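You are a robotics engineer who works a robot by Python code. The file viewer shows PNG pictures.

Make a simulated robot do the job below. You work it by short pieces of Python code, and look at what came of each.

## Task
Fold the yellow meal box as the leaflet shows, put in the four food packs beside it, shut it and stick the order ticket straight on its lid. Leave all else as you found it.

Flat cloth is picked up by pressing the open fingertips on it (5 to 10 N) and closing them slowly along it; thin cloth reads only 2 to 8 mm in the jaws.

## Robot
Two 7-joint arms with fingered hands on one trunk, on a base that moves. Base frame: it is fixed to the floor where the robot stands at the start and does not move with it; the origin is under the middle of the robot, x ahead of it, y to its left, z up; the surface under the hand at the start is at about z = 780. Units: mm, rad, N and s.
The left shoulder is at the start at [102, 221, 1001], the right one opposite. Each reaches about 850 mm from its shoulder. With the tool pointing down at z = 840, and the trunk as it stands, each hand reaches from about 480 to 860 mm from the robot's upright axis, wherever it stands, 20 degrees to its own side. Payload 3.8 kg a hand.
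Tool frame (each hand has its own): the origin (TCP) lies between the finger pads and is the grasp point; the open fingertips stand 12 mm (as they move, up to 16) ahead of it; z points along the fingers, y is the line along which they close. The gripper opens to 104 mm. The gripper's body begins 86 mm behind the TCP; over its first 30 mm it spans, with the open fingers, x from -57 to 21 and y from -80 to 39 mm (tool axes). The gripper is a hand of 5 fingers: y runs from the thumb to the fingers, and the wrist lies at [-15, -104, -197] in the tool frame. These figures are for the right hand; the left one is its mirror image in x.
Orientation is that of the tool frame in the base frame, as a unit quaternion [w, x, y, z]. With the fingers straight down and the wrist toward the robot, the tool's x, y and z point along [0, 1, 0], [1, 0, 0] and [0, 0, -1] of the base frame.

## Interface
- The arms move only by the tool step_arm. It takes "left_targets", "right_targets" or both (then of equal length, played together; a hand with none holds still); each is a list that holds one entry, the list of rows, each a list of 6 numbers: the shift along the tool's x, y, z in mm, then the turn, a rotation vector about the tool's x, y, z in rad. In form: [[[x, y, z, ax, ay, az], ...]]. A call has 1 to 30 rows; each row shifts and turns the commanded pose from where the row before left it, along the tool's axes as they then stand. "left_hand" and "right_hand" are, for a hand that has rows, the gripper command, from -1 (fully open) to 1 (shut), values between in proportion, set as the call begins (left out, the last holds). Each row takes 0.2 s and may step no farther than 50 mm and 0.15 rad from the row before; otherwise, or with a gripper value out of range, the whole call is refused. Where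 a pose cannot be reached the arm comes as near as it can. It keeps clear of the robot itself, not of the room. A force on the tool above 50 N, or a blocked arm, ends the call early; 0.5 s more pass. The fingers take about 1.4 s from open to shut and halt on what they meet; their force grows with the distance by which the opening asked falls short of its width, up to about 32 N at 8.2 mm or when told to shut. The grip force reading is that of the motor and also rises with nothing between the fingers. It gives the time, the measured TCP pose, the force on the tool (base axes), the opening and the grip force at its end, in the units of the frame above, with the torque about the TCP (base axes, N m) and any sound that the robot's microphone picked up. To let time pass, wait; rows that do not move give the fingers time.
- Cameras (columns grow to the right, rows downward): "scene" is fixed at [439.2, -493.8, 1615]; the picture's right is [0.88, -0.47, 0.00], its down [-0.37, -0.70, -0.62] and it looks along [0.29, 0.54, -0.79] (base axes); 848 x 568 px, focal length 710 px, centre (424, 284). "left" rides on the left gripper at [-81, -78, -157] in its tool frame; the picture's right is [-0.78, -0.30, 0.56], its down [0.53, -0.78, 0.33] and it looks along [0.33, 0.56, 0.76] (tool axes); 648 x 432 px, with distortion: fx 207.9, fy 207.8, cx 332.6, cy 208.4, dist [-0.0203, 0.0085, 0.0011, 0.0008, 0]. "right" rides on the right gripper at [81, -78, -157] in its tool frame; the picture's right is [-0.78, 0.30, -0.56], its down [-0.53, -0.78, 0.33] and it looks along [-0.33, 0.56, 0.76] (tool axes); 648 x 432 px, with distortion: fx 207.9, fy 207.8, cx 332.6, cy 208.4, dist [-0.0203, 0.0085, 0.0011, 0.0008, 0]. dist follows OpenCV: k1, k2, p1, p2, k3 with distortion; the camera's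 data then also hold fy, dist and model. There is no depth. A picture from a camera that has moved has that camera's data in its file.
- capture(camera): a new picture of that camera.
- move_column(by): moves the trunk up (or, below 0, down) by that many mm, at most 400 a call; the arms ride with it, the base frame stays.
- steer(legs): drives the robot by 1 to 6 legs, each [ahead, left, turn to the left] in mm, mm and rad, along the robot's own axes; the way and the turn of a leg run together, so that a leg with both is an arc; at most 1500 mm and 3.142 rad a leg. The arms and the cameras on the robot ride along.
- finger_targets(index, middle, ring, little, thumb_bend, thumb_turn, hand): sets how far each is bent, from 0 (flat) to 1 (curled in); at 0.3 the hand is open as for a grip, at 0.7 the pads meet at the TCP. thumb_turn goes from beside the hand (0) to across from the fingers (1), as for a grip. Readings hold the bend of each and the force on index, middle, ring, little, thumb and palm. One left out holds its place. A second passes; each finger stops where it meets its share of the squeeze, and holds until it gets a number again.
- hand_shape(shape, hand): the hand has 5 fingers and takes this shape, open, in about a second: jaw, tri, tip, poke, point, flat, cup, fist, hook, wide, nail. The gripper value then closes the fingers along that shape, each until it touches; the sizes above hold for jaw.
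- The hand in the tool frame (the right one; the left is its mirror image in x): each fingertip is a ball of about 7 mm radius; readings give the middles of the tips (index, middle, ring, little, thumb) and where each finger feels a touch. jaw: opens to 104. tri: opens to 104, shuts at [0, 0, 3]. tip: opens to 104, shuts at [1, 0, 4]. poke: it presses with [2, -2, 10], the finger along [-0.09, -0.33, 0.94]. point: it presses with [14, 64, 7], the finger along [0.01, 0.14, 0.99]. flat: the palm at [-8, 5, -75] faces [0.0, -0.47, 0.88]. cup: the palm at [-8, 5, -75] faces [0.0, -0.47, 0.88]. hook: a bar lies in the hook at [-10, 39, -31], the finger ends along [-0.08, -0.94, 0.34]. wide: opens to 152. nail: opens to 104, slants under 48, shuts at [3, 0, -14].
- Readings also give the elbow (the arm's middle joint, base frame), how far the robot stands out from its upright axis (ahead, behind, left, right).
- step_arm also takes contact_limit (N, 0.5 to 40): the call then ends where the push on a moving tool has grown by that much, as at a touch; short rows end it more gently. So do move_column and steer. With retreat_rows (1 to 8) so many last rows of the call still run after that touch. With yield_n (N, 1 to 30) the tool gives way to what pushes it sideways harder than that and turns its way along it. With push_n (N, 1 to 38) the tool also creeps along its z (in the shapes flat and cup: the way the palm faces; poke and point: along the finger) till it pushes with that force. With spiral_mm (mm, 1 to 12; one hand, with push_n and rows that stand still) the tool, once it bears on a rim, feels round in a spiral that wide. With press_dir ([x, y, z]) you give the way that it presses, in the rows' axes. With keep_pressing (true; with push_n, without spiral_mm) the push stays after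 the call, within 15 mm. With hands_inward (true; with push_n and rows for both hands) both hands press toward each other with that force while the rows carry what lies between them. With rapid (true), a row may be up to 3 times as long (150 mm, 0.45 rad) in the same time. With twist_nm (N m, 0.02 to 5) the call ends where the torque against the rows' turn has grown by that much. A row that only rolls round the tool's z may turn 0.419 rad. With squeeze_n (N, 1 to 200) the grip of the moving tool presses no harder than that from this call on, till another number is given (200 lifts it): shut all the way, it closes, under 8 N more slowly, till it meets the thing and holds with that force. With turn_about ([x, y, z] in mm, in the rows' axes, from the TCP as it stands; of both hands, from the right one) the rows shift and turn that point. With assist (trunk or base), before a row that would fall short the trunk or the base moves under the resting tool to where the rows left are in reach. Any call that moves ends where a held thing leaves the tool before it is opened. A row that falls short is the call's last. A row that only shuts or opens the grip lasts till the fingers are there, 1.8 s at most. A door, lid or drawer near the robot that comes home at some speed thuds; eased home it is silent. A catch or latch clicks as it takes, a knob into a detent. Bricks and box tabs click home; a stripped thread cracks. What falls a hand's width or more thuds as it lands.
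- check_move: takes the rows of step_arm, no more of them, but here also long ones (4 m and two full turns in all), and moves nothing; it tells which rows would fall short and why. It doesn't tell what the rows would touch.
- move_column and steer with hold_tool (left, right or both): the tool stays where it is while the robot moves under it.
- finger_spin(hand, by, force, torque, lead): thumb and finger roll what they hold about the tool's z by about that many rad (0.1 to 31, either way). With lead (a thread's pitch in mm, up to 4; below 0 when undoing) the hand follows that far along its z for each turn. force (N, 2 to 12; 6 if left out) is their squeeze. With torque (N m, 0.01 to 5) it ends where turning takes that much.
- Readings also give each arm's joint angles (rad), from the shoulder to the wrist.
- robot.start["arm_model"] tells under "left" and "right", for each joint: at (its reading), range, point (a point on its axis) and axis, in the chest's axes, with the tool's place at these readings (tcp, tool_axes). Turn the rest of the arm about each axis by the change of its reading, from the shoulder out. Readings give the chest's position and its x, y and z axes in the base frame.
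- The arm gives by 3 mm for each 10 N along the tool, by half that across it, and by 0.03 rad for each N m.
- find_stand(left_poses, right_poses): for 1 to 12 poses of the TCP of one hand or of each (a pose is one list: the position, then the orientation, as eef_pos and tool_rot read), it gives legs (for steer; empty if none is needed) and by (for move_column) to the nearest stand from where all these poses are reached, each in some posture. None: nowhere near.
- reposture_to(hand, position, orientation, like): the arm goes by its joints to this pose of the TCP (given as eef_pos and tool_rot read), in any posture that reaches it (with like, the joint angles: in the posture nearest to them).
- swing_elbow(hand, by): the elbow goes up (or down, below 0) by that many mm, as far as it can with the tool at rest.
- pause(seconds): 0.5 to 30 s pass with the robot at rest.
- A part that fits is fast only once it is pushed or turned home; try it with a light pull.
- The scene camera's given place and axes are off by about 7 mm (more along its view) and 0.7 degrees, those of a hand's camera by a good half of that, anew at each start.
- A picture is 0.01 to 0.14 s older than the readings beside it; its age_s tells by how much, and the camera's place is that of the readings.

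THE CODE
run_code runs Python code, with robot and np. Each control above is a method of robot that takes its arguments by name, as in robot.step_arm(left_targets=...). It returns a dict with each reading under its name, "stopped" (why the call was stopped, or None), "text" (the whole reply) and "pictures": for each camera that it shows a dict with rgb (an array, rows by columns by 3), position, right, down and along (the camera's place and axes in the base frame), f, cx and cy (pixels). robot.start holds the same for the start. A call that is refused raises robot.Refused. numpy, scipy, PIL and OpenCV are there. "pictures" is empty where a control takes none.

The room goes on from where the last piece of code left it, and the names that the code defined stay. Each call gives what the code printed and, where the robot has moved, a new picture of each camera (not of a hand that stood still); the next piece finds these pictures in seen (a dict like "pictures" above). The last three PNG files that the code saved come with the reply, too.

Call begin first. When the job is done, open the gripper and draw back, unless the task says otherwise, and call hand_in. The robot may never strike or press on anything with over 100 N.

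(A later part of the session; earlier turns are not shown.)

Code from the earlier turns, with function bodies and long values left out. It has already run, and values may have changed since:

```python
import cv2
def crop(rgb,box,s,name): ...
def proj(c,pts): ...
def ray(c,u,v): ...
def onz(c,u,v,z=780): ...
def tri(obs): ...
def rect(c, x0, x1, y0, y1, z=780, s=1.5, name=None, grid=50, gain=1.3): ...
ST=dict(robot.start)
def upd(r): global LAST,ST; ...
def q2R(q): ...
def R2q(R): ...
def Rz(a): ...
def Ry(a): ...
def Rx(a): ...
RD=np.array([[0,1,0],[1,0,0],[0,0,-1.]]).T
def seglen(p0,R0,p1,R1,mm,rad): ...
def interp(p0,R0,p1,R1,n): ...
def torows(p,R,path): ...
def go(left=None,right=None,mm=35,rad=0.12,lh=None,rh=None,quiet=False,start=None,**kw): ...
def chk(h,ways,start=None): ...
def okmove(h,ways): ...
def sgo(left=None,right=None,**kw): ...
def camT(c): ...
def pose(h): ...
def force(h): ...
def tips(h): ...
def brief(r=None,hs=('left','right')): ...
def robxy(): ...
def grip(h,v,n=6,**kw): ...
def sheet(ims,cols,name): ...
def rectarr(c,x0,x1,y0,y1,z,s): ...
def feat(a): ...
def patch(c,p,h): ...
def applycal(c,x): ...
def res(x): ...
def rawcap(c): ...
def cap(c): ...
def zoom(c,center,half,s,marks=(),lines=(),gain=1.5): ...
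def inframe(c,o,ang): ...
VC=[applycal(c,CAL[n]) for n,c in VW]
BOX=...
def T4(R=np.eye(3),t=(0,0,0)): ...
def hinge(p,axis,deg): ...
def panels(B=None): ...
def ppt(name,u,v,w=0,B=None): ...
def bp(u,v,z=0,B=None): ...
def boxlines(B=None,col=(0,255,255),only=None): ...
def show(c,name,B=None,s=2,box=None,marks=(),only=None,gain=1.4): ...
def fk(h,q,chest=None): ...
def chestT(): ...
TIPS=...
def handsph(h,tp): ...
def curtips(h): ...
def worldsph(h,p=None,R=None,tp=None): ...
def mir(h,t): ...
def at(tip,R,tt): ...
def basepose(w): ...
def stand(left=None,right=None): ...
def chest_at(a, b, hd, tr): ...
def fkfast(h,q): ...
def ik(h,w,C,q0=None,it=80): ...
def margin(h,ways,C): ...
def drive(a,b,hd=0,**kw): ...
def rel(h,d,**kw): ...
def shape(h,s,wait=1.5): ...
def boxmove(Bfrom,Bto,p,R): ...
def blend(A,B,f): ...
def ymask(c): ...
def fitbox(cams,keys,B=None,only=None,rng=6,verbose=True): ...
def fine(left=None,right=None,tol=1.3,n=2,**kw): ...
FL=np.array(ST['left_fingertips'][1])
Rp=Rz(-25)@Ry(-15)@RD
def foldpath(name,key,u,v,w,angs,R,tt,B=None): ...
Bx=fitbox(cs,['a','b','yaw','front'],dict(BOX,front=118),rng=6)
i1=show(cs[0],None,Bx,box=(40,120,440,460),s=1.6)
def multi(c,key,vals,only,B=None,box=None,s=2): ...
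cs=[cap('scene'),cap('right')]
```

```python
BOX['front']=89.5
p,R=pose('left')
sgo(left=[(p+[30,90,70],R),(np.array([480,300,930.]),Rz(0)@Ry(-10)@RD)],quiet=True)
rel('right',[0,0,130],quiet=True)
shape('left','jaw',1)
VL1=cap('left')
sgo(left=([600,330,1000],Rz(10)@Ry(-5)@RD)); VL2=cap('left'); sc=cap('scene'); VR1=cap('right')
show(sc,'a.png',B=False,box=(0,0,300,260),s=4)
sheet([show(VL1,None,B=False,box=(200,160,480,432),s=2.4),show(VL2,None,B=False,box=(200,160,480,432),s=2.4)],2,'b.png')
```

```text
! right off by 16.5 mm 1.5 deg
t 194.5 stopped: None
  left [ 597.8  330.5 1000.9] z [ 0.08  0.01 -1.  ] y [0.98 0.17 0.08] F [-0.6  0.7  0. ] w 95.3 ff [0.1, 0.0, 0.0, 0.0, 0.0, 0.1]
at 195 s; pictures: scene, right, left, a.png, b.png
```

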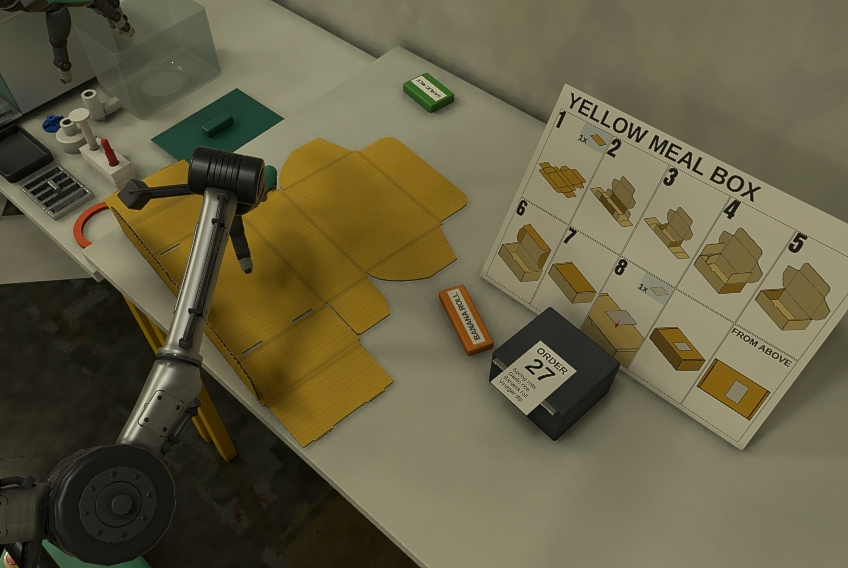

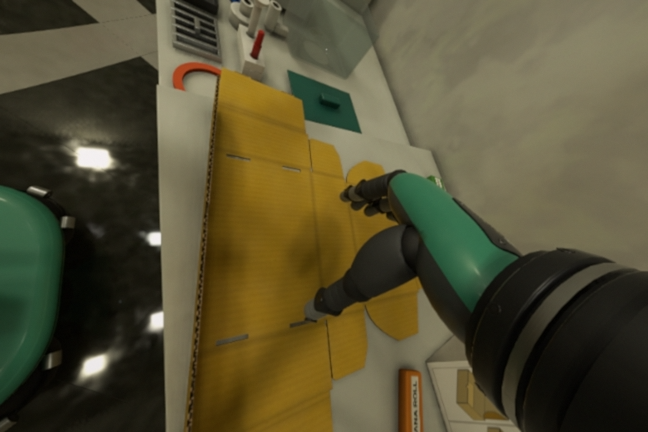

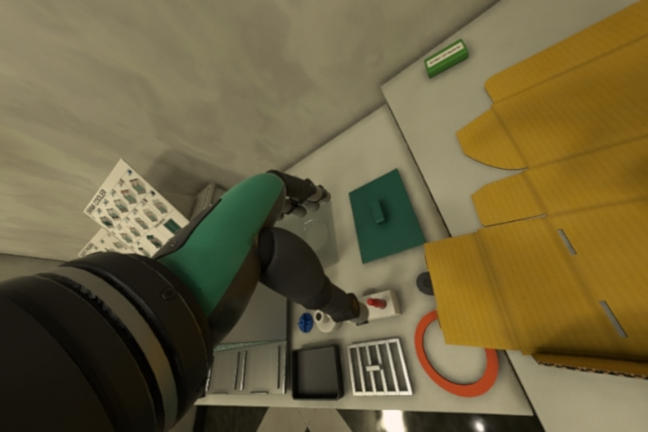

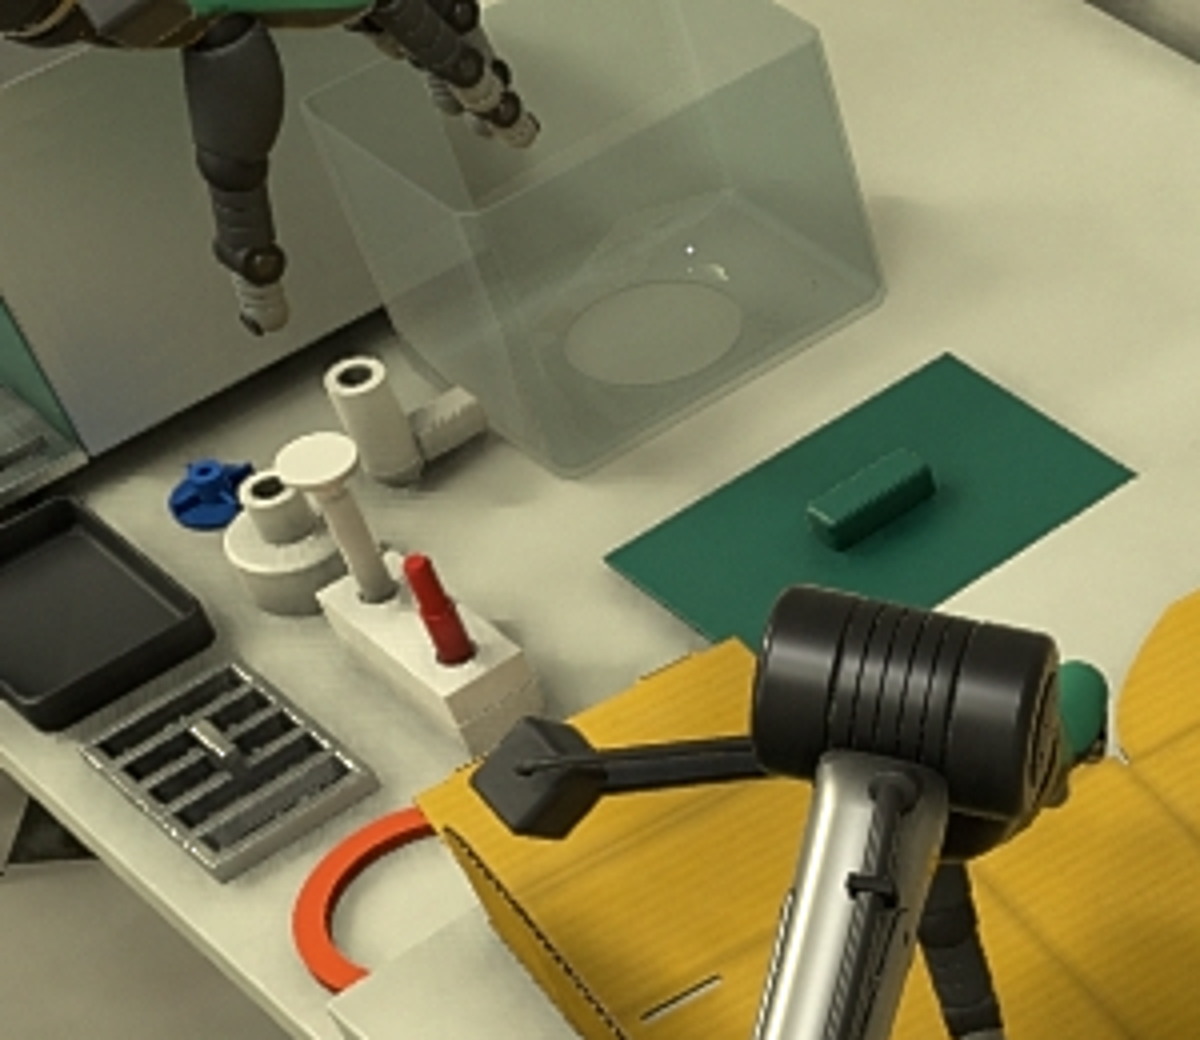

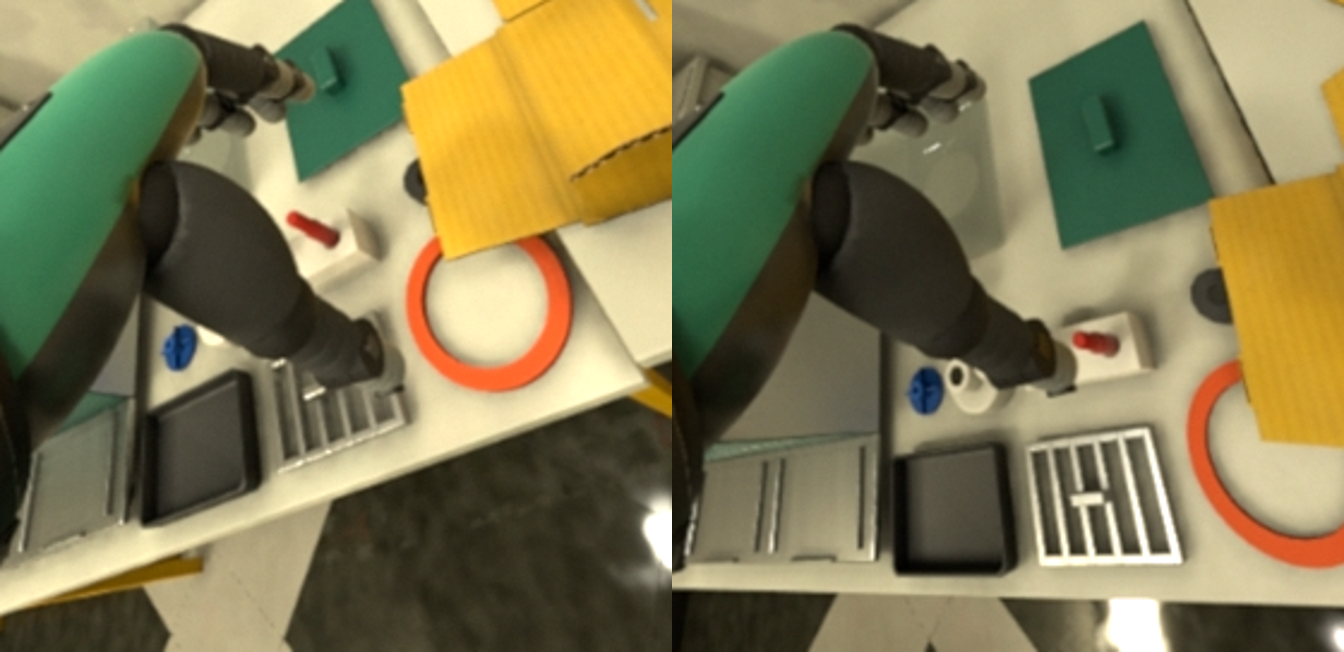

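```python
ZN=740
def vert(c,foot,top,z0=ZN):
    f=onz(c,*foot,z0); d=ray(c,*top); t=((f-c['position'])[:2]@d[:2])/(d[:2]@d[:2]); return np.round(f),round(float(c['position'][2]+t*d[2]))
print('lid corners',[np.round(onz(sc,*p,ZN+2)) for p in[(151,139.5),(237,88),(284,118.5)]],[np.round(onz(VL2,*p,ZN+2)) for p in[(362.5,263),(349,193),(396.5,169)]])
print('tank',vert(sc,(142,119),(117,53)),vert(sc,(221,74),(204,8)))
print('machine foot',onz(sc,22,113,ZN),onz(sc,96,77,ZN))
print('handle',vert(sc,(209,137),(206,131)),vert(sc,(234,121),(232,114)))
print('white block',vert(sc,(118,188),(112,176)),vert(sc,(136,177),(131,162)))
print('white pin',tri([(sc,79,115),(VC[9],258,413)]))
print('table corners',onz(sc,82.5,252,780),onz(sc,400,46,780),onz(sc,426,567,780))
VC_=cap('left'); 
for z in(740,): rect(VL2,380,950,200,800,z=z,s=1.5,name='a.png')
```

```text
lid corners [array([660., 417., 742.]), array([861., 418., 742.]), array([862., 280., 742.])] [array([664., 428., 742.]), array([858., 427., 742.]), array([857., 290., 742.])]
tank (array([684., 480., 740.]), 883) (array([870., 479., 740.]), 884)
machine foot [542.74353946 664.09628149 740.        ] [698.09812023 656.26692895 740.        ]
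handle (array([736., 346., 740.]), 755) (array([796., 347., 740.]), 757)
white block (array([549., 357., 740.]), 769) (array([586., 357., 740.]), 774)
white pin (array([589.43018572, 506.71616028, 792.48321602]), [0.14128206893158035, 0.14128206893164655])
table corners [420.59332577 235.22227441 780.        ] [1136.03294177  235.94516029  780.        ] [ 422.12138806 -465.63994537  780.        ]
at 197 s; pictures: a.png
```

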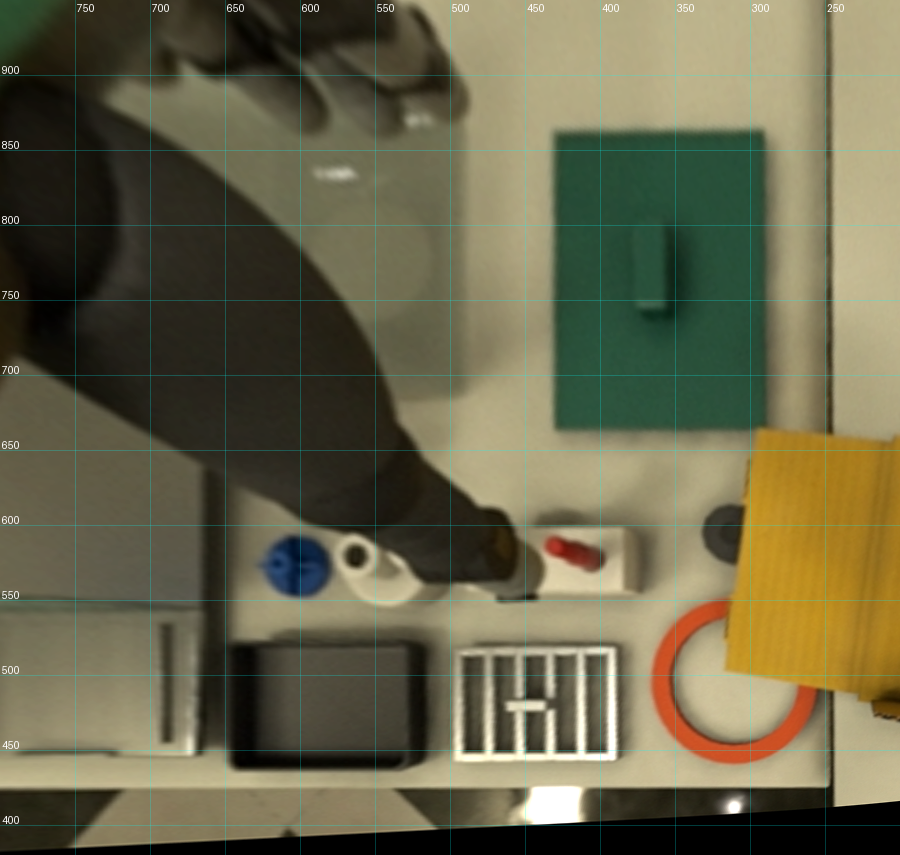

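```python
EDGE=422.0
OBS={'table':(EDGE,1140,-821,240,740,780),'ntable':(425,1100,245,1400,700,745),'tank':(680,872,476,620,745,888),'machine':(440,900,652,1000,745,1150),
 'pins':(555,600,385,520,745,828),'block':(548,598,357,450,745,776),'handle':(735,800,345,375,745,760),'printer':(655,785,-512,-372,780,856),'ticket':(615,712,-462,-390,848,858),
 'wall':(1150,1300,-1500,1500,0,2500),'rwall':(-500,1300,-1100,-835,0,2500),'banana':(672,756,-345,-226,780,806)}
def dbox(P,o):
    lo=np.array(o[0::2],float);hi=np.array(o[1::2],float); return np.linalg.norm(np.maximum(np.maximum(lo-P,P-hi),0),axis=-1)
def dpoly(P,M,poly):
    L=(P-M[:3,3])@M[:3,:3]; q=L[:,:2]; A=np.array(poly,float);Bq=np.roll(A,-1,0); e=Bq-A
    t=np.clip(((q[:,None]-A)*e).sum(-1)/(e*e).sum(-1),0,1); d=np.linalg.norm(q[:,None]-(A+t[...,None]*e),axis=-1).min(1)
    cond=((A[:,1]>q[:,None,1])!=(Bq[:,1]>q[:,None,1]))&(q[:,None,0]<(e[:,0]*(q[:,None,1]-A[:,1])/np.where(e[:,1]==0,1e-9,e[:,1])+A[:,0]))
    d=np.where(cond.sum(1)%2==1,0,d); return np.hypot(d,np.maximum(abs(L[:,2]+0.5)-1.5,0))
LEAF=(T4(Rz(0)@Ry(-np.degrees(np.arctan2(263,150))),(787,0,780)),[(0,-248),(303,-248),(303,-672),(0,-672)])
def clear(S,B=None,skip=(),thr=25,box=True):
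    out={}
    for n,o in OBS.items():
        if n not in skip: out[n]=(dbox(S[:,:3],o)-S[:,3]).min()
    out['leaflet']=min((dpoly(S[:,:3],*LEAF)-S[:,3]).min(),(dbox(S[:,:3],(900,985,-595,-328,780,930))-S[:,3]).min())
    if box:
        for n,(M,P) in panels(B).items():
            if not n.startswith('slot') and n not in skip: out[n]=(dpoly(S[:,:3],M,P)-S[:,3]).min()
    return {k:round(float(v)) for k,v in sorted(out.items(),key=lambda kv:kv[1]) if v<thr}
def hh(S1,S2): return round(float((np.linalg.norm(S1[:,None,:3]-S2[None,:,:3],axis=-1)-S1[:,None,3]-S2[None,:,3]).min()))
def boxpts(B): return np.concatenate([l[0] for l in boxlines(B)])
def mv(**k): return dict(BOX,**k)
keys=[mv(),mv(a=485,b=0,yaw=20),mv(a=465,b=-42,yaw=50),mv(a=485,b=-58,yaw=70),mv(a=545,b=-58,yaw=87)]
BP=[blend(A,B,f) for A,B in zip(keys[:-1],keys[1:]) for f in(.25,.5,.75,1)]
for B in BP:
    P=boxpts(B); S=np.c_[P,np.zeros(len(P))]; print(round(B['yaw']),round(P[:,0].min()),clear(S,box=False,skip=('table','ntable'),thr=40))
def gripfront(B,v=-38,z=55): return (bp(-80.5,v,z,B),Rz(B['yaw'])@RD)
for a,b,tr in[(-35,70,250),(-100,40,175),(-100,0,150),(-80,40,200)]:
    print(a,b,tr,round(margin('right',[gripfront(B) for B in keys],chest_at(a,b,0,tr)),2))
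```

```text
-1 441 {}
6 408 {}
13 362 {'banana': 37}
20 318 {'banana': 20}
28 283 {'banana': 0}
35 251 {'banana': 0}
42 223 {'banana': 0}
50 199 {'banana': 0}
55 194 {'banana': 0, 'block': 36}
60 191 {'banana': 0, 'block': 29}
65 190 {'banana': 0, 'block': 26}
70 192 {'banana': 1, 'block': 30}
74 206 {'banana': 19, 'block': 32}
78 221 {'block': 31}
83 237 {'block': 33}
87 255 {'block': 32}
-35 70 250 0.09
-100 40 175 -0.25
-100 0 150 0.05
-80 40 200 -0.07
at 197 s; pictures: none, as the robot has not moved
```

```python
BAN=[onz(sc,*p,803) for p in[(439,291),(464,285),(494,343),(468,350)]]; print(np.round(BAN))
BANP=(T4(np.eye(3),(0,0,781)),[tuple(p[:2]) for p in BAN])
print([ (round(B['yaw']),round(dpoly(boxpts(B),*BANP).min())) for B in BP])
def gripfront(B,v=-38,z=55,t=8): return (bp(-80.5,v,z,B),Rz(B['yaw'])@Ry(-t)@RD)
for a,b,tr in[(-35,70,250),(-35,0,250),(-50,0,200),(-50,-60,200),(-70,-40,175),(-20,-60,250)]:
    print(a,b,tr,[round(float(margin('right',[gripfront(B)],chest_at(a,b,0,tr))),2) for B in keys])
```

```text
[[ 714. -231.  803.]
 [ 746. -251.  803.]
 [ 697. -345.  803.]
 [ 665. -325.  803.]]
[(-1, 68), (6, 71), (13, 59), (20, 50), (28, 34), (35, 25), (42, 24), (50, 28), (55, 20), (60, 10), (65, 2), (70, 11), (74, 34), (78, 55), (83, 68), (87, 84)]
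-35 70 250 [0.49, 0.32, 0.59, 0.75, -0.02]
-35 0 250 [0.43, 0.37, 0.55, 0.81, 0.12]
-50 0 200 [0.28, 0.27, 0.45, 0.74, 0.3]
-50 -60 200 [0.25, 0.36, 0.46, 0.77, 0.32]
-70 -40 175 [0.21, 0.33, 0.47, 0.72, 0.26]
-20 -60 250 [0.37, 0.41, 0.5, 0.86, 0.29]
at 197 s; pictures: none, as the robot has not moved
```

```python
keys=[mv(),mv(a=480,b=0,yaw=20),mv(a=462,b=-40,yaw=50),mv(a=464,b=-48,yaw=71),mv(a=548,b=-58,yaw=87)]
BP=[blend(A,B,f) for A,B in zip(keys[:-1],keys[1:]) for f in(.25,.5,.75,1)]
print([ (round(B['yaw']),round(dpoly(boxpts(B),*BANP).min()),round(dbox(boxpts(B),OBS['block']).min())) for B in BP])
sgo(left=([500,330,1050],Ry(-20)@RD),right=([520,-60,1000],Rz(15)@Ry(-10)@RD),quiet=True)
drive(-55,-30); upd(robot.move_column(by=-45)); print(ST['trunk travel left (down, up)'],ST['stands out'])
w=gripfront(BOX)
sgo(right=(w[0]+[0,0,70],w[1]),rh=0.1); fine(right=(w[0]+[0,0,70],w[1]))
print(okmove('right',[w]+[gripfront(B) for B in BP]))
cs=[cap('scene'),cap('right'),cap('left')]
fitbox(cs,['a','b','yaw'])
sheet([multi(cs[0],'front',[86,90,94],['front'],box=(90,200,330,400),s=3),show(cs[1],None,s=1.3)],2,'a.png')
```

```text
[(-1, 68, 57), (6, 74, 57), (13, 62, 74), (20, 55, 114), (28, 38, 88), (35, 28, 68), (42, 28, 64), (50, 31, 51), (55, 29, 31), (60, 23, 22), (66, 19, 20), (71, 21, 28), (75, 41, 29), (79, 60, 31), (83, 71, 31), (87, 84, 32)]
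  ! right off by 4.7 mm 0.3 deg
at [-55.3 -32.4  -0.2] None
[-205.0, 251.0] [632.0, 366.0, 464.0, 448.0]
t 205.4 stopped: None
  right [455.4  -9.5 906.1] z [ 0.14 -0.01 -0.99] y [ 0.98 -0.14  0.14] F [-0.1  0.1 -0.2] w 43.1 ff [0.0, 0.0, 0.0, 0.0, 0.0, 0.0]
None
{'a': 537.9, 'b': 17.4, 'yaw': -7.9} n 496 med 0.5
at 207 s; pictures: scene, right, left, a.png
```

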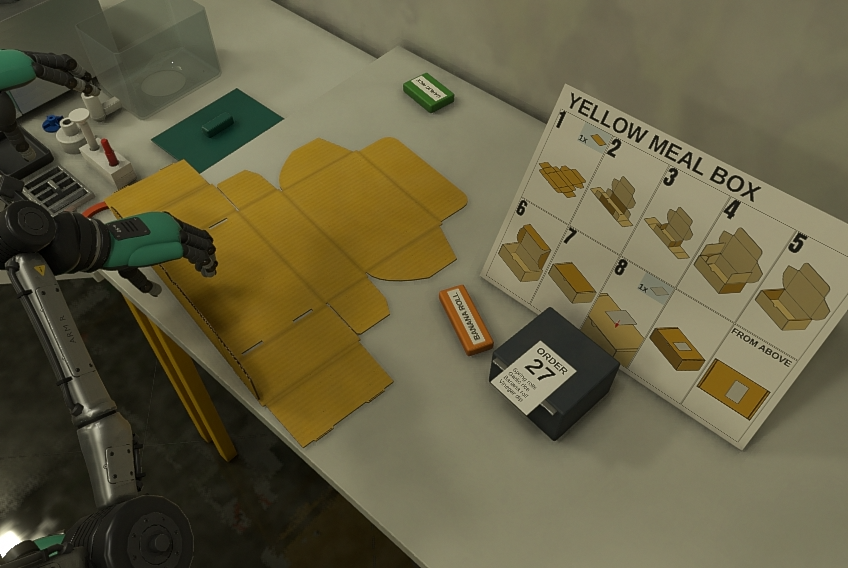

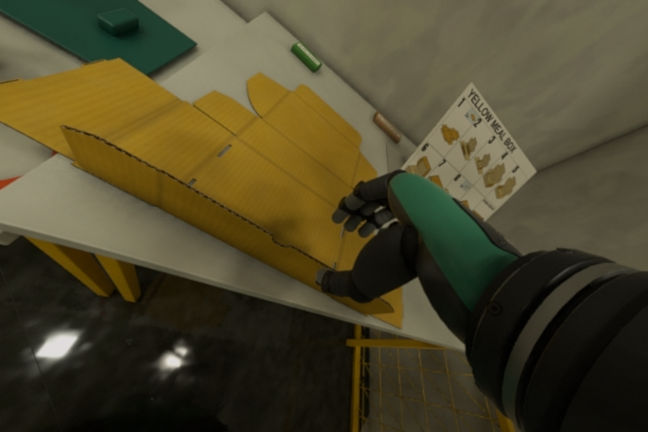

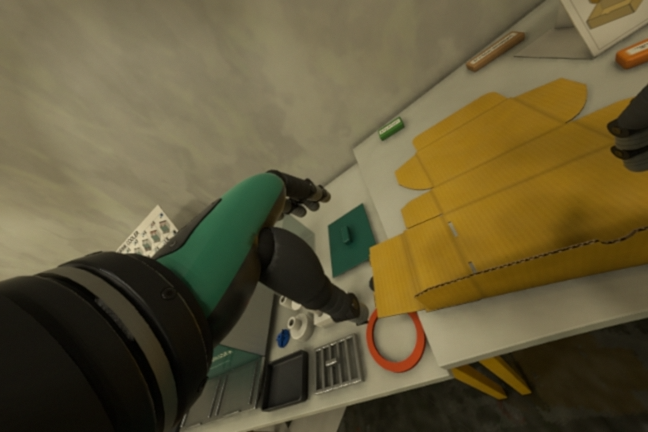

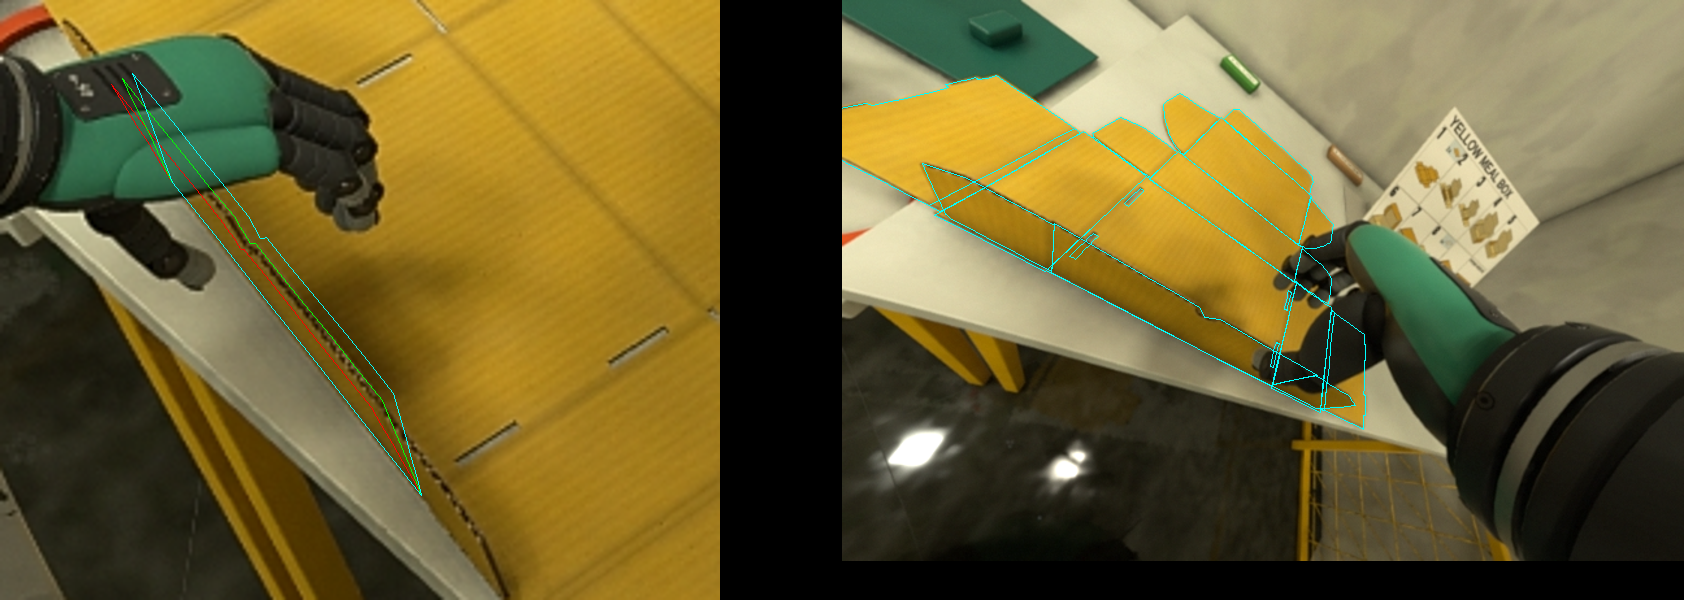

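```python
w=gripfront(BOX)
go(right=w,mm=12,quiet=True); fine(right=w)
r=grip('right',1.0,8,squeeze_n=20); brief(r,('right',)); print(r['right_fingertips'])
r=go(right=[gripfront(B) for B in BP[:4]],mm=8,rad=0.03)
cs=[cap('scene'),cap('right'),cap('left')]
BOX.update(fitbox(cs[::2],['a','b','yaw'],BP[3],rng=9))
show(cs[0],'a.png',box=(0,100,520,500),s=2)
```

```text
t 214.9 stopped: None
  right [453.6  -8.3 835.3] z [ 0.14 -0.02 -0.99] y [ 0.98 -0.14  0.14] F [-0.6  0.4 -0.1] w 0.1 ff [10.5, 4.9, 2.8, 0.6, 19.2, 0.0]
[[6.2, 7.0, 3.3], [-11.1, 6.3, 2.9], [-26.4, 4.6, 0.3], [-41.2, 3.9, -13.0], [0.5, -6.6, 3.0]]
t 219.4 stopped: None
  right [416.3 -62.7 833.5] z [ 0.13  0.05 -0.99] y [0.93 0.34 0.14] F [-1.1  1.1  1.3] w 0.1 ff [11.2, 4.8, 3.0, 0.0, 19.1, 0.0]
{'a': 486.5, 'b': -9.4, 'yaw': 23.0} n 58 med 0.71
at 219 s; pictures: scene, right, a.png
```

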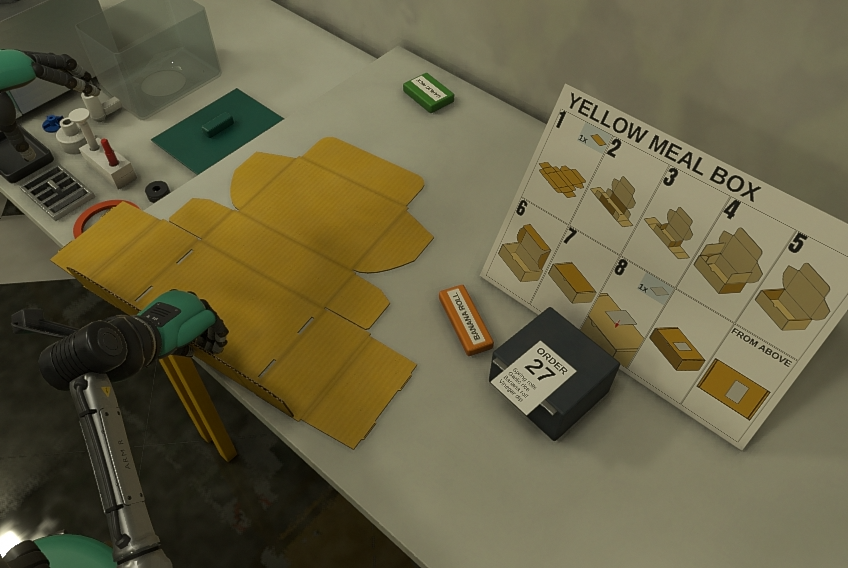

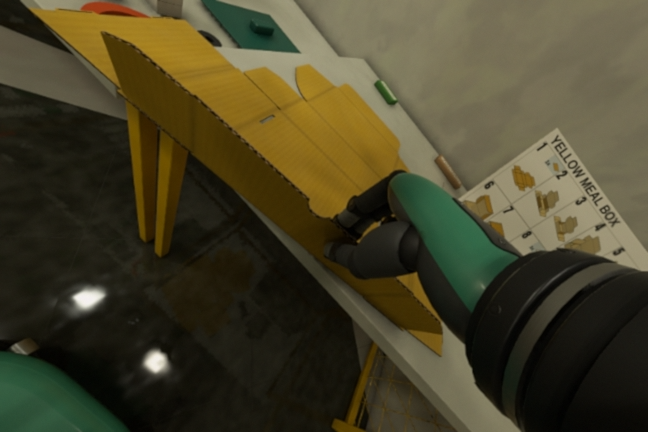

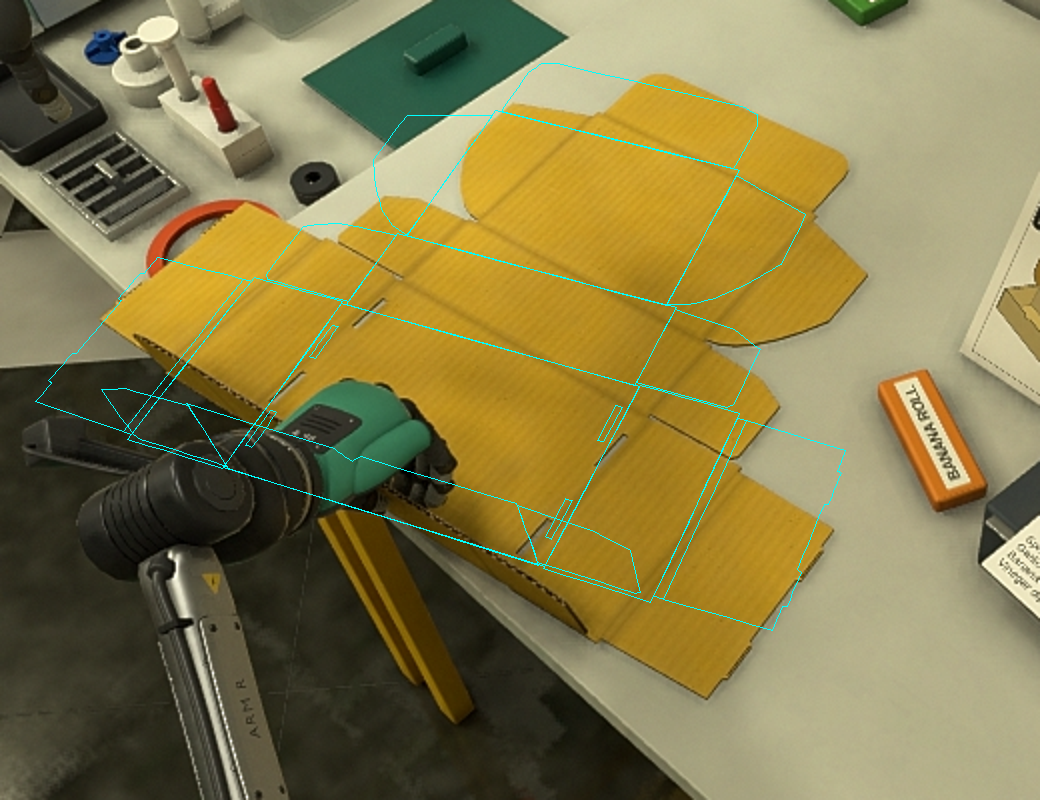

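```python
from scipy.optimize import minimize
def cls(c):
    a=c['rgb'].astype(np.float32); y=ymask(c); lum=a.mean(-1)
    hue=(a[...,1]-a[...,2])/(a[...,0]-a[...,2]+1)
    yel=(y>0.33)&(hue>0.55)&(hue<0.9)&(a[...,0]>a[...,1])
    tab=(y<0.2)&(lum>70)&(a[...,0]>0.85*a[...,1])
    return yel.astype(np.float32)-tab.astype(np.float32)
def render(c,B,sh):
    m=np.zeros(sh,np.uint8)
    for n,(M,P) in panels(B).items():
        if n.startswith('slot'): continue
        P=np.array(P,float); Q=(M@np.c_[P,np.zeros(len(P)),np.ones(len(P))].T).T[:,:3]; q=proj(c,Q)
        if np.isnan(q).any() or abs(q).max()>3000: continue
        cv2.fillPoly(m,[np.round(q*8).astype(np.int32)],1,shift=3)
    return m
def coarse(cams,keys,B=None,step=10):
    B=dict(B or BOX); K=[cls(c) for c in cams]
    f=lambda B:sum(float((render(c,B,k.shape)*k).sum()) for c,k in zip(cams,K))
    best=f(B); s=step
    while s>0.9:
        imp=False
        for k in keys:
            for sg in(1,-1):
                B2=dict(B); B2[k]+=sg*s*(0.3 if k=='yaw' else 1); v=f(B2)
                if v>best: best=v;B=B2;imp=True
        if not imp: s/=2
    return B
def locate(keys=('a','b','yaw'),B=None,cams=('scene',),step=10,**kw):
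    cs=[cap(n) for n in cams]; B=coarse(cs[:1],keys,B,step); return fitbox(cs,list(keys),B,rng=4,**kw)
BOX.update(locate(('a','b','yaw','front')))
show(cap('scene'),'a.png',box=(0,100,520,500),s=2); print(ST['right_fingertips'],ST['right_moment'])
```

```text
code42:5: RuntimeWarning: divide by zero encountered in divide
  hue=(a[...,1]-a[...,2])/(a[...,0]-a[...,2]+1)
code42:5: RuntimeWarning: invalid value encountered in divide
  hue=(a[...,1]-a[...,2])/(a[...,0]-a[...,2]+1)
{'a': 493.4, 'b': -9.1, 'yaw': 10.6, 'front': 71.2} n 197 med 0.24
[[6.5, 8.5, 3.3], [-9.6, 4.9, 3.1], [-26.9, 2.1, -1.6], [-41.2, 3.9, -13.0], [0.5, -6.6, 3.0]] [-0.03, 0.03, 0.03]
at 223 s; pictures: a.png
```

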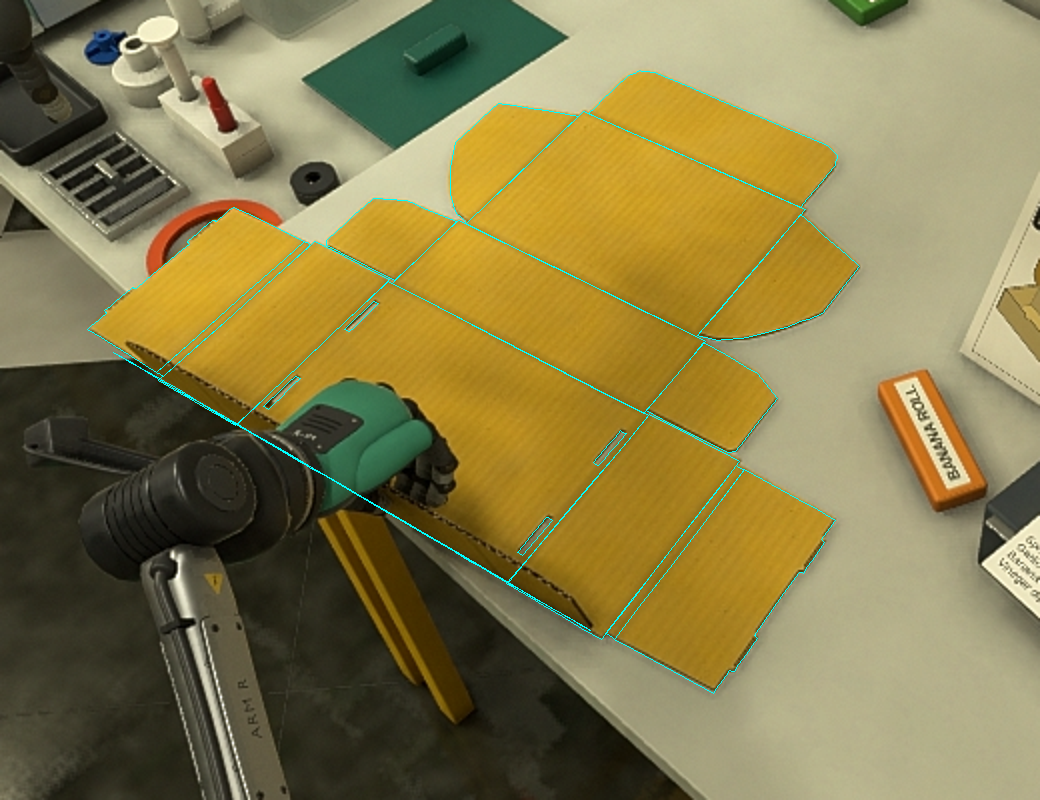

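```python
import warnings; warnings.filterwarnings('ignore')
BOX['front']=89.5
def pathat(y):
    ys=[k['yaw'] for k in keys]; return mv(yaw=y,a=float(np.interp(y,ys,[k['a'] for k in keys])),b=float(np.interp(y,ys,[k['b'] for k in keys])))
def handyaw(h):
    R=pose(h)[1]; return np.degrees(np.arctan2(-R[0,0],R[1,0]))
for i in range(4):
    y=BOX['yaw']+9; Bn=pathat(y); p=gripfront(Bn)[0]
    r=go(right=(p,Rz(y+10)@Ry(-8)@RD),mm=4,rad=0.02,quiet=True)
    if r['stopped']: break
    upd(robot.pause(seconds=1))
    BOX.update(locate(B=Bn,verbose=False)); P=boxpts(BOX)
    print({k:round(BOX[k],1) for k in('a','b','yaw')},'hand',round(handyaw('right')),'ban',round(dpoly(P,*BANP).min()),'block',round(dbox(P,OBS['block']).min()),np.round(force('right'),1),ST['right_finger forces'])
show(cap('scene'),'a.png',box=(0,100,520,500),s=2)
```

```text
{'a': 487.8, 'b': 0.1, 'yaw': 18.1} hand 30 ban 53 block 101 [ 0.2 -0.5 -0.4] [11.0, 3.7, 2.0, 0.0, 16.7, 0.1]
{'a': 477.4, 'b': -7.0, 'yaw': 28.6} hand 37 ban 36 block 81 [ 0.8 -0.5 -1.3] [14.4, 3.1, 1.7, 0.0, 19.5, 0.0]
{'a': 468.7, 'b': -17.9, 'yaw': 40.0} hand 48 ban 33 block 56 [ 0.2 -0.3  0.4] [13.4, 3.2, 2.0, 0.0, 18.5, 0.0]
{'a': 462.1, 'b': -31.7, 'yaw': 49.9} hand 59 ban 37 block 44 [-0.6 -0.6  0.7] [14.2, 2.5, 2.4, 0.0, 19.3, 0.1]
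at 246 s; pictures: scene, right, a.png
```

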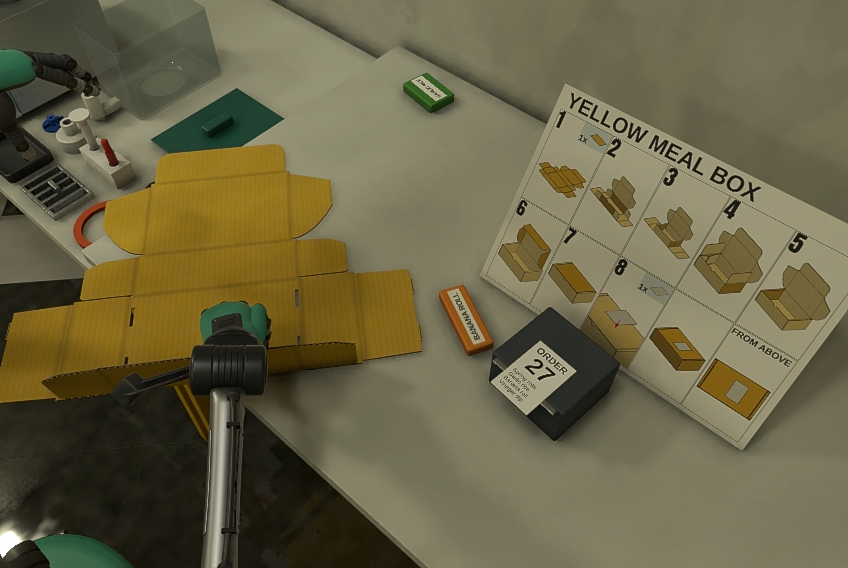

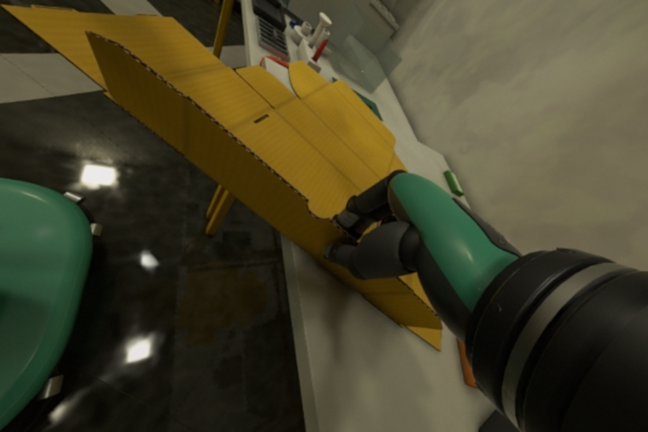

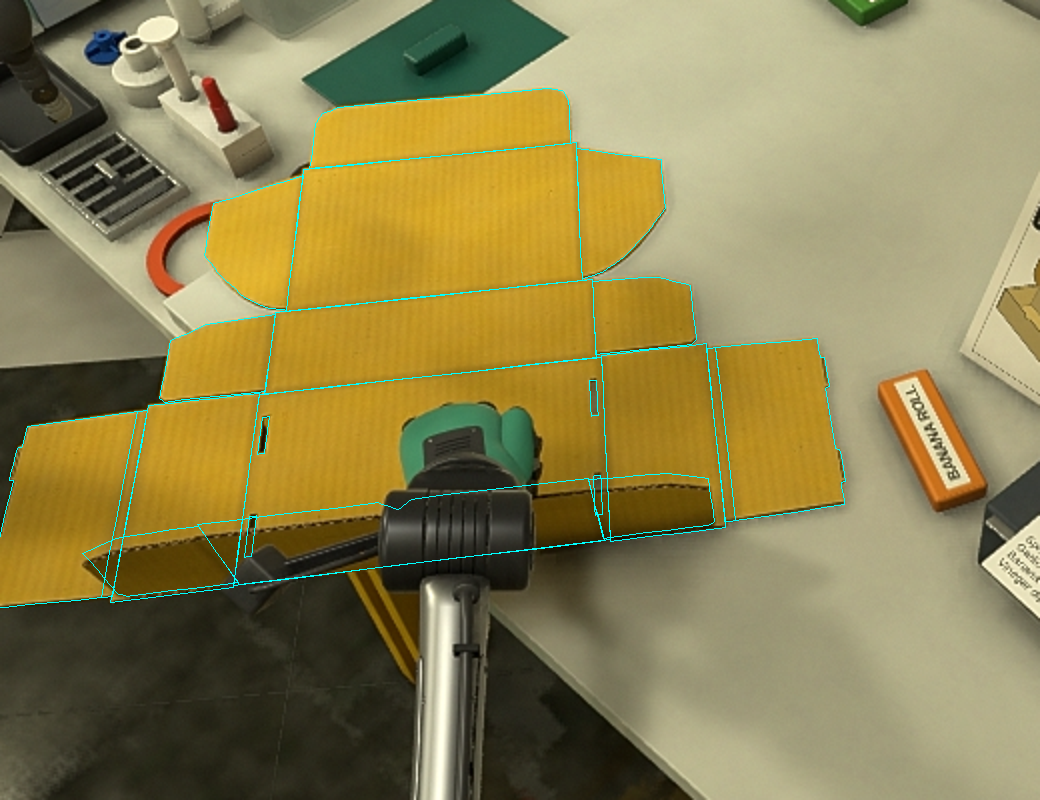

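```python
for i in range(5):
    y=min(BOX['yaw']+8,87); Bn=pathat(y); p=gripfront(Bn)[0]
    r=go(right=(p,Rz(y+9)@Ry(-8)@RD),mm=4,rad=0.02,quiet=True)
    if r['stopped']: break
    upd(robot.pause(seconds=1))
    BOX.update(locate(B=Bn,verbose=False)); P=boxpts(BOX)
    print({k:round(BOX[k],1) for k in('a','b','yaw')},'hand',round(handyaw('right')),'ban',round(dpoly(P,*BANP).min()),'block',round(dbox(P,OBS['block']).min()),np.round(force('right'),1),ST['right_finger forces'])
    if y>=87: break
show(cap('scene'),'a.png',box=(0,100,520,568),s=2)
```

```text
{'a': 463.3, 'b': -38.7, 'yaw': 57.5} hand 67 ban 27 block 23 [ 0.3  0.3 -0.1] [14.2, 2.5, 2.6, 0.0, 19.4, 0.1]
{'a': 463.9, 'b': -41.4, 'yaw': 65.7} hand 75 ban 21 block 16 [-0.4  0.8 -0.8] [13.9, 2.6, 2.9, 0.0, 19.2, 0.0]
  ! right off by 5.2 mm 0.3 deg
{'a': 483.5, 'b': -38.6, 'yaw': 70.7} hand 83 ban 32 block 17 [-0.4 -0.4 -0.1] [11.4, 3.0, 2.1, 0.0, 16.6, 0.0]
{'a': 504.6, 'b': -47.8, 'yaw': 77.0} hand 87 ban 57 block 22 [-0.4  0.8  0.5] [11.5, 1.7, 3.4, 0.0, 16.8, 0.0]
{'a': 534.6, 'b': -51.2, 'yaw': 85.5} hand 94 ban 85 block 26 [-0.6 -0.1 -0.3] [11.1, 2.5, 2.7, 0.0, 16.5, 0.1]
at 273 s; pictures: scene, right, a.png
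```

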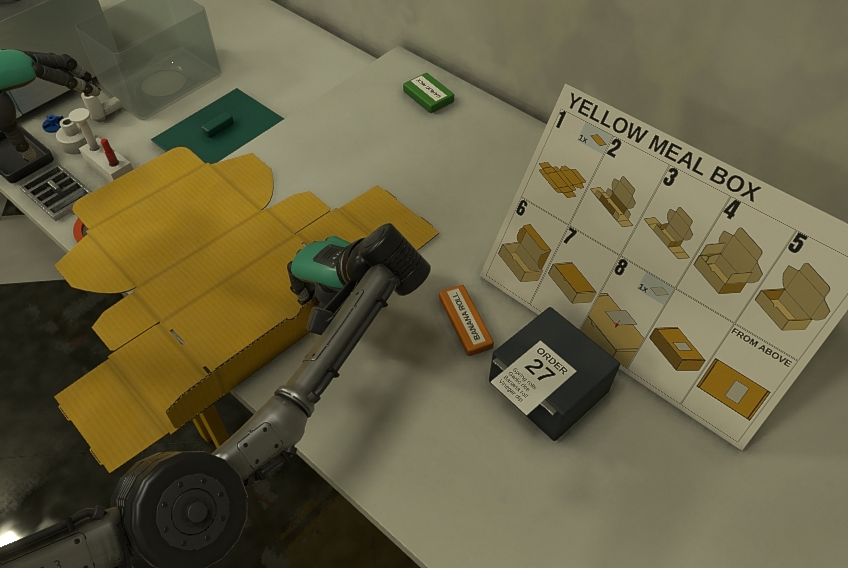

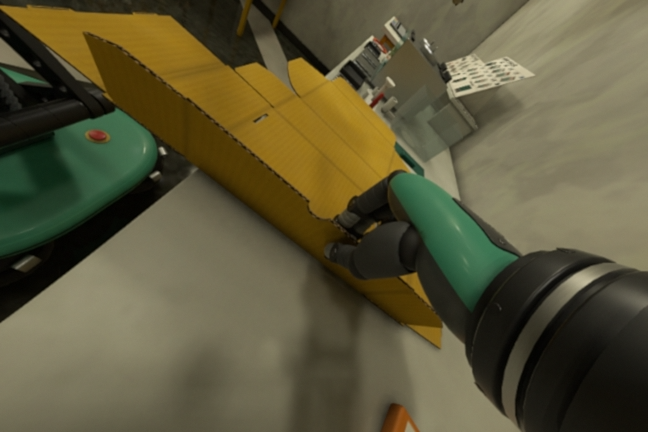

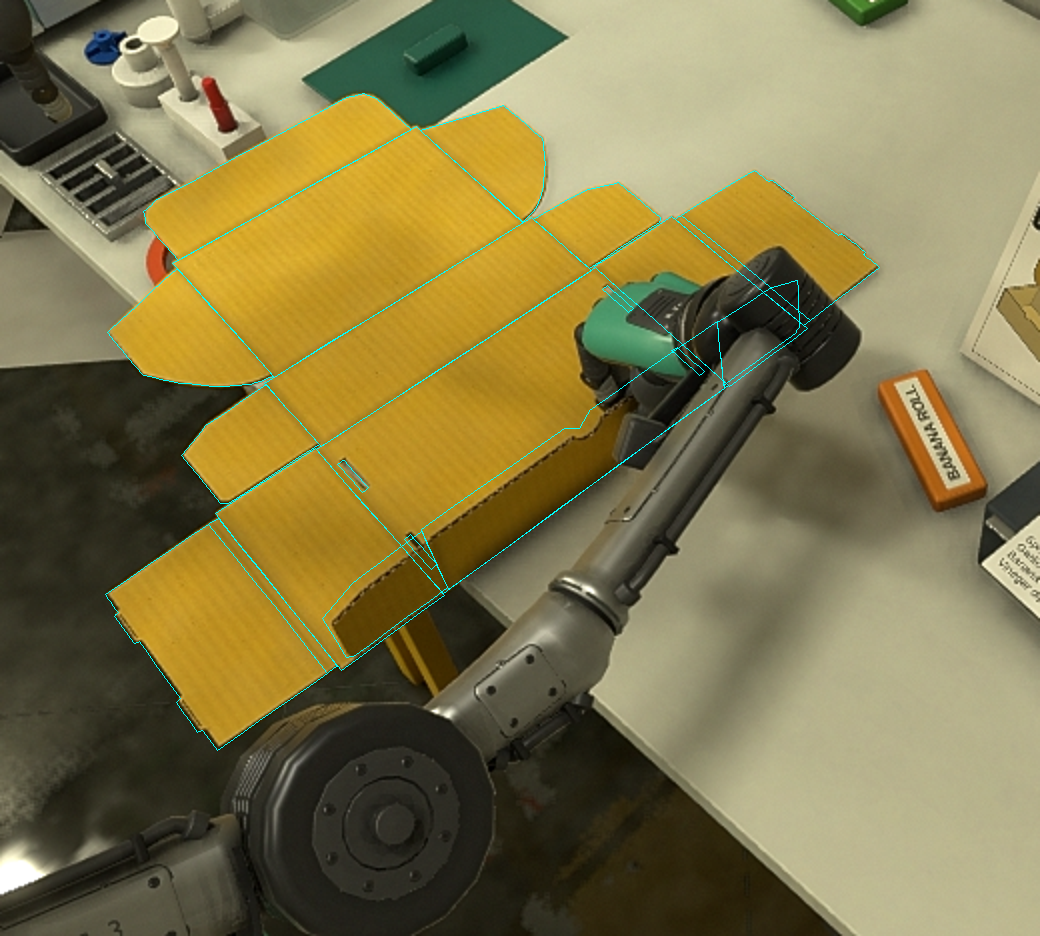

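```python
p,R=pose('right')
go(right=(p,Rz(88)@Ry(-8)@RD),rad=0.03,quiet=True)
grip('right',0.2,7,squeeze_n=200)
rel('right',[0,0,75],mm=15,quiet=True)
BOX.update(locate(cams=('scene','right')))
TIPS['flat']=[[11.7,96,-25],[-10.9,105.5,-18.4],[-33,98,-24],[-55,76,-36],[40,56.6,-47.8]]
def lowest(h,R,tp):
    S=handsph(h,tp); T=mir(h,np.array(TIPS[tp],float)); k=np.argmin((T@R.T)[:,2]); return T[k]
out=[]
for tp in('shut','flat','poke'):
  for yw in(-45,-30,-15,0):
    for tl in((0,15,30) if tp!='flat' else (-45,-35,-25)):
      for u in(-40,-25,-10,5):
        R=Rz(BOX['yaw']+yw)@Ry(-tl)@RD; tt=lowest('right',R,tp); w=at(bp(u,30,11),R,tt); S=worldsph('right',*w,tp)
        c=clear(S,mv(back=123,lid=3),skip=('base','table'),thr=60); m=min(c.values()) if c else 60
        out.append((m,tp,yw,tl,u,c))
out.sort(key=lambda o:-o[0])
for o in out[:14]: print(o)
```

```text
! right off by 4.0 mm 0.1 deg
{'a': 541.3, 'b': -51.2, 'yaw': 83.8} n 263 med 0.39
(-2, 'shut', -30, 15, -25, {'front': -2, 'lid': 8, 'dL': 23, 'back': 25, 'tuck': 39, 'eFL': 47})
(-2, 'shut', -15, 0, -10, {'lid': -2, 'tuck': 0, 'front': 7, 'dL': 8, 'back': 12})
(-2, 'shut', -15, 30, 5, {'lid': -2, 'front': -1, 'back': 7, 'eFL': 35})
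(-2, 'shut', 0, 0, -10, {'lid': -2, 'tuck': -1, 'front': 6, 'back': 10, 'dL': 28})
(-2, 'poke', -30, 30, 5, {'front': -2, 'lid': 5, 'eFL': 20, 'back': 20, 'sL': 49, 'dL': 49})
(-3, 'poke', -45, 30, -10, {'front': -3, 'eFL': 2, 'lid': 15, 'dL': 31, 'back': 34, 'sL': 38})
(-4, 'shut', -45, 30, -10, {'front': -4, 'eFL': 3, 'lid': 7, 'back': 21, 'dL': 23, 'sL': 51, 'tuck': 58})
(-4, 'shut', -30, 0, -25, {'front': -4, 'dL': -2, 'tuck': 7, 'lid': 11, 'back': 29, 'eFL': 55})
(-4, 'shut', -30, 15, -10, {'lid': -4, 'dL': 9, 'back': 11, 'front': 13, 'tuck': 29, 'eFL': 45})
(-4, 'shut', -30, 30, 5, {'front': -4, 'lid': -3, 'back': 6, 'eFL': 20, 'dL': 41, 'tuck': 58})
(-4, 'shut', -15, 15, -10, {'lid': -4, 'front': 6, 'back': 10, 'tuck': 33, 'dL': 38, 'eFL': 59})
(-4, 'shut', 0, 15, -10, {'lid': -4, 'front': 3, 'back': 7, 'tuck': 32})
(-4, 'flat', -15, -25, -25, {'tuck': -4, 'front': -1, 'lid': 29, 'eFL': 30, 'dL': 55, 'sL': 60})
(-4, 'flat', 0, -25, -25, {'front': -4, 'tuck': -2, 'lid': 31, 'eFL': 37})
at 280 s; pictures: scene, right
```

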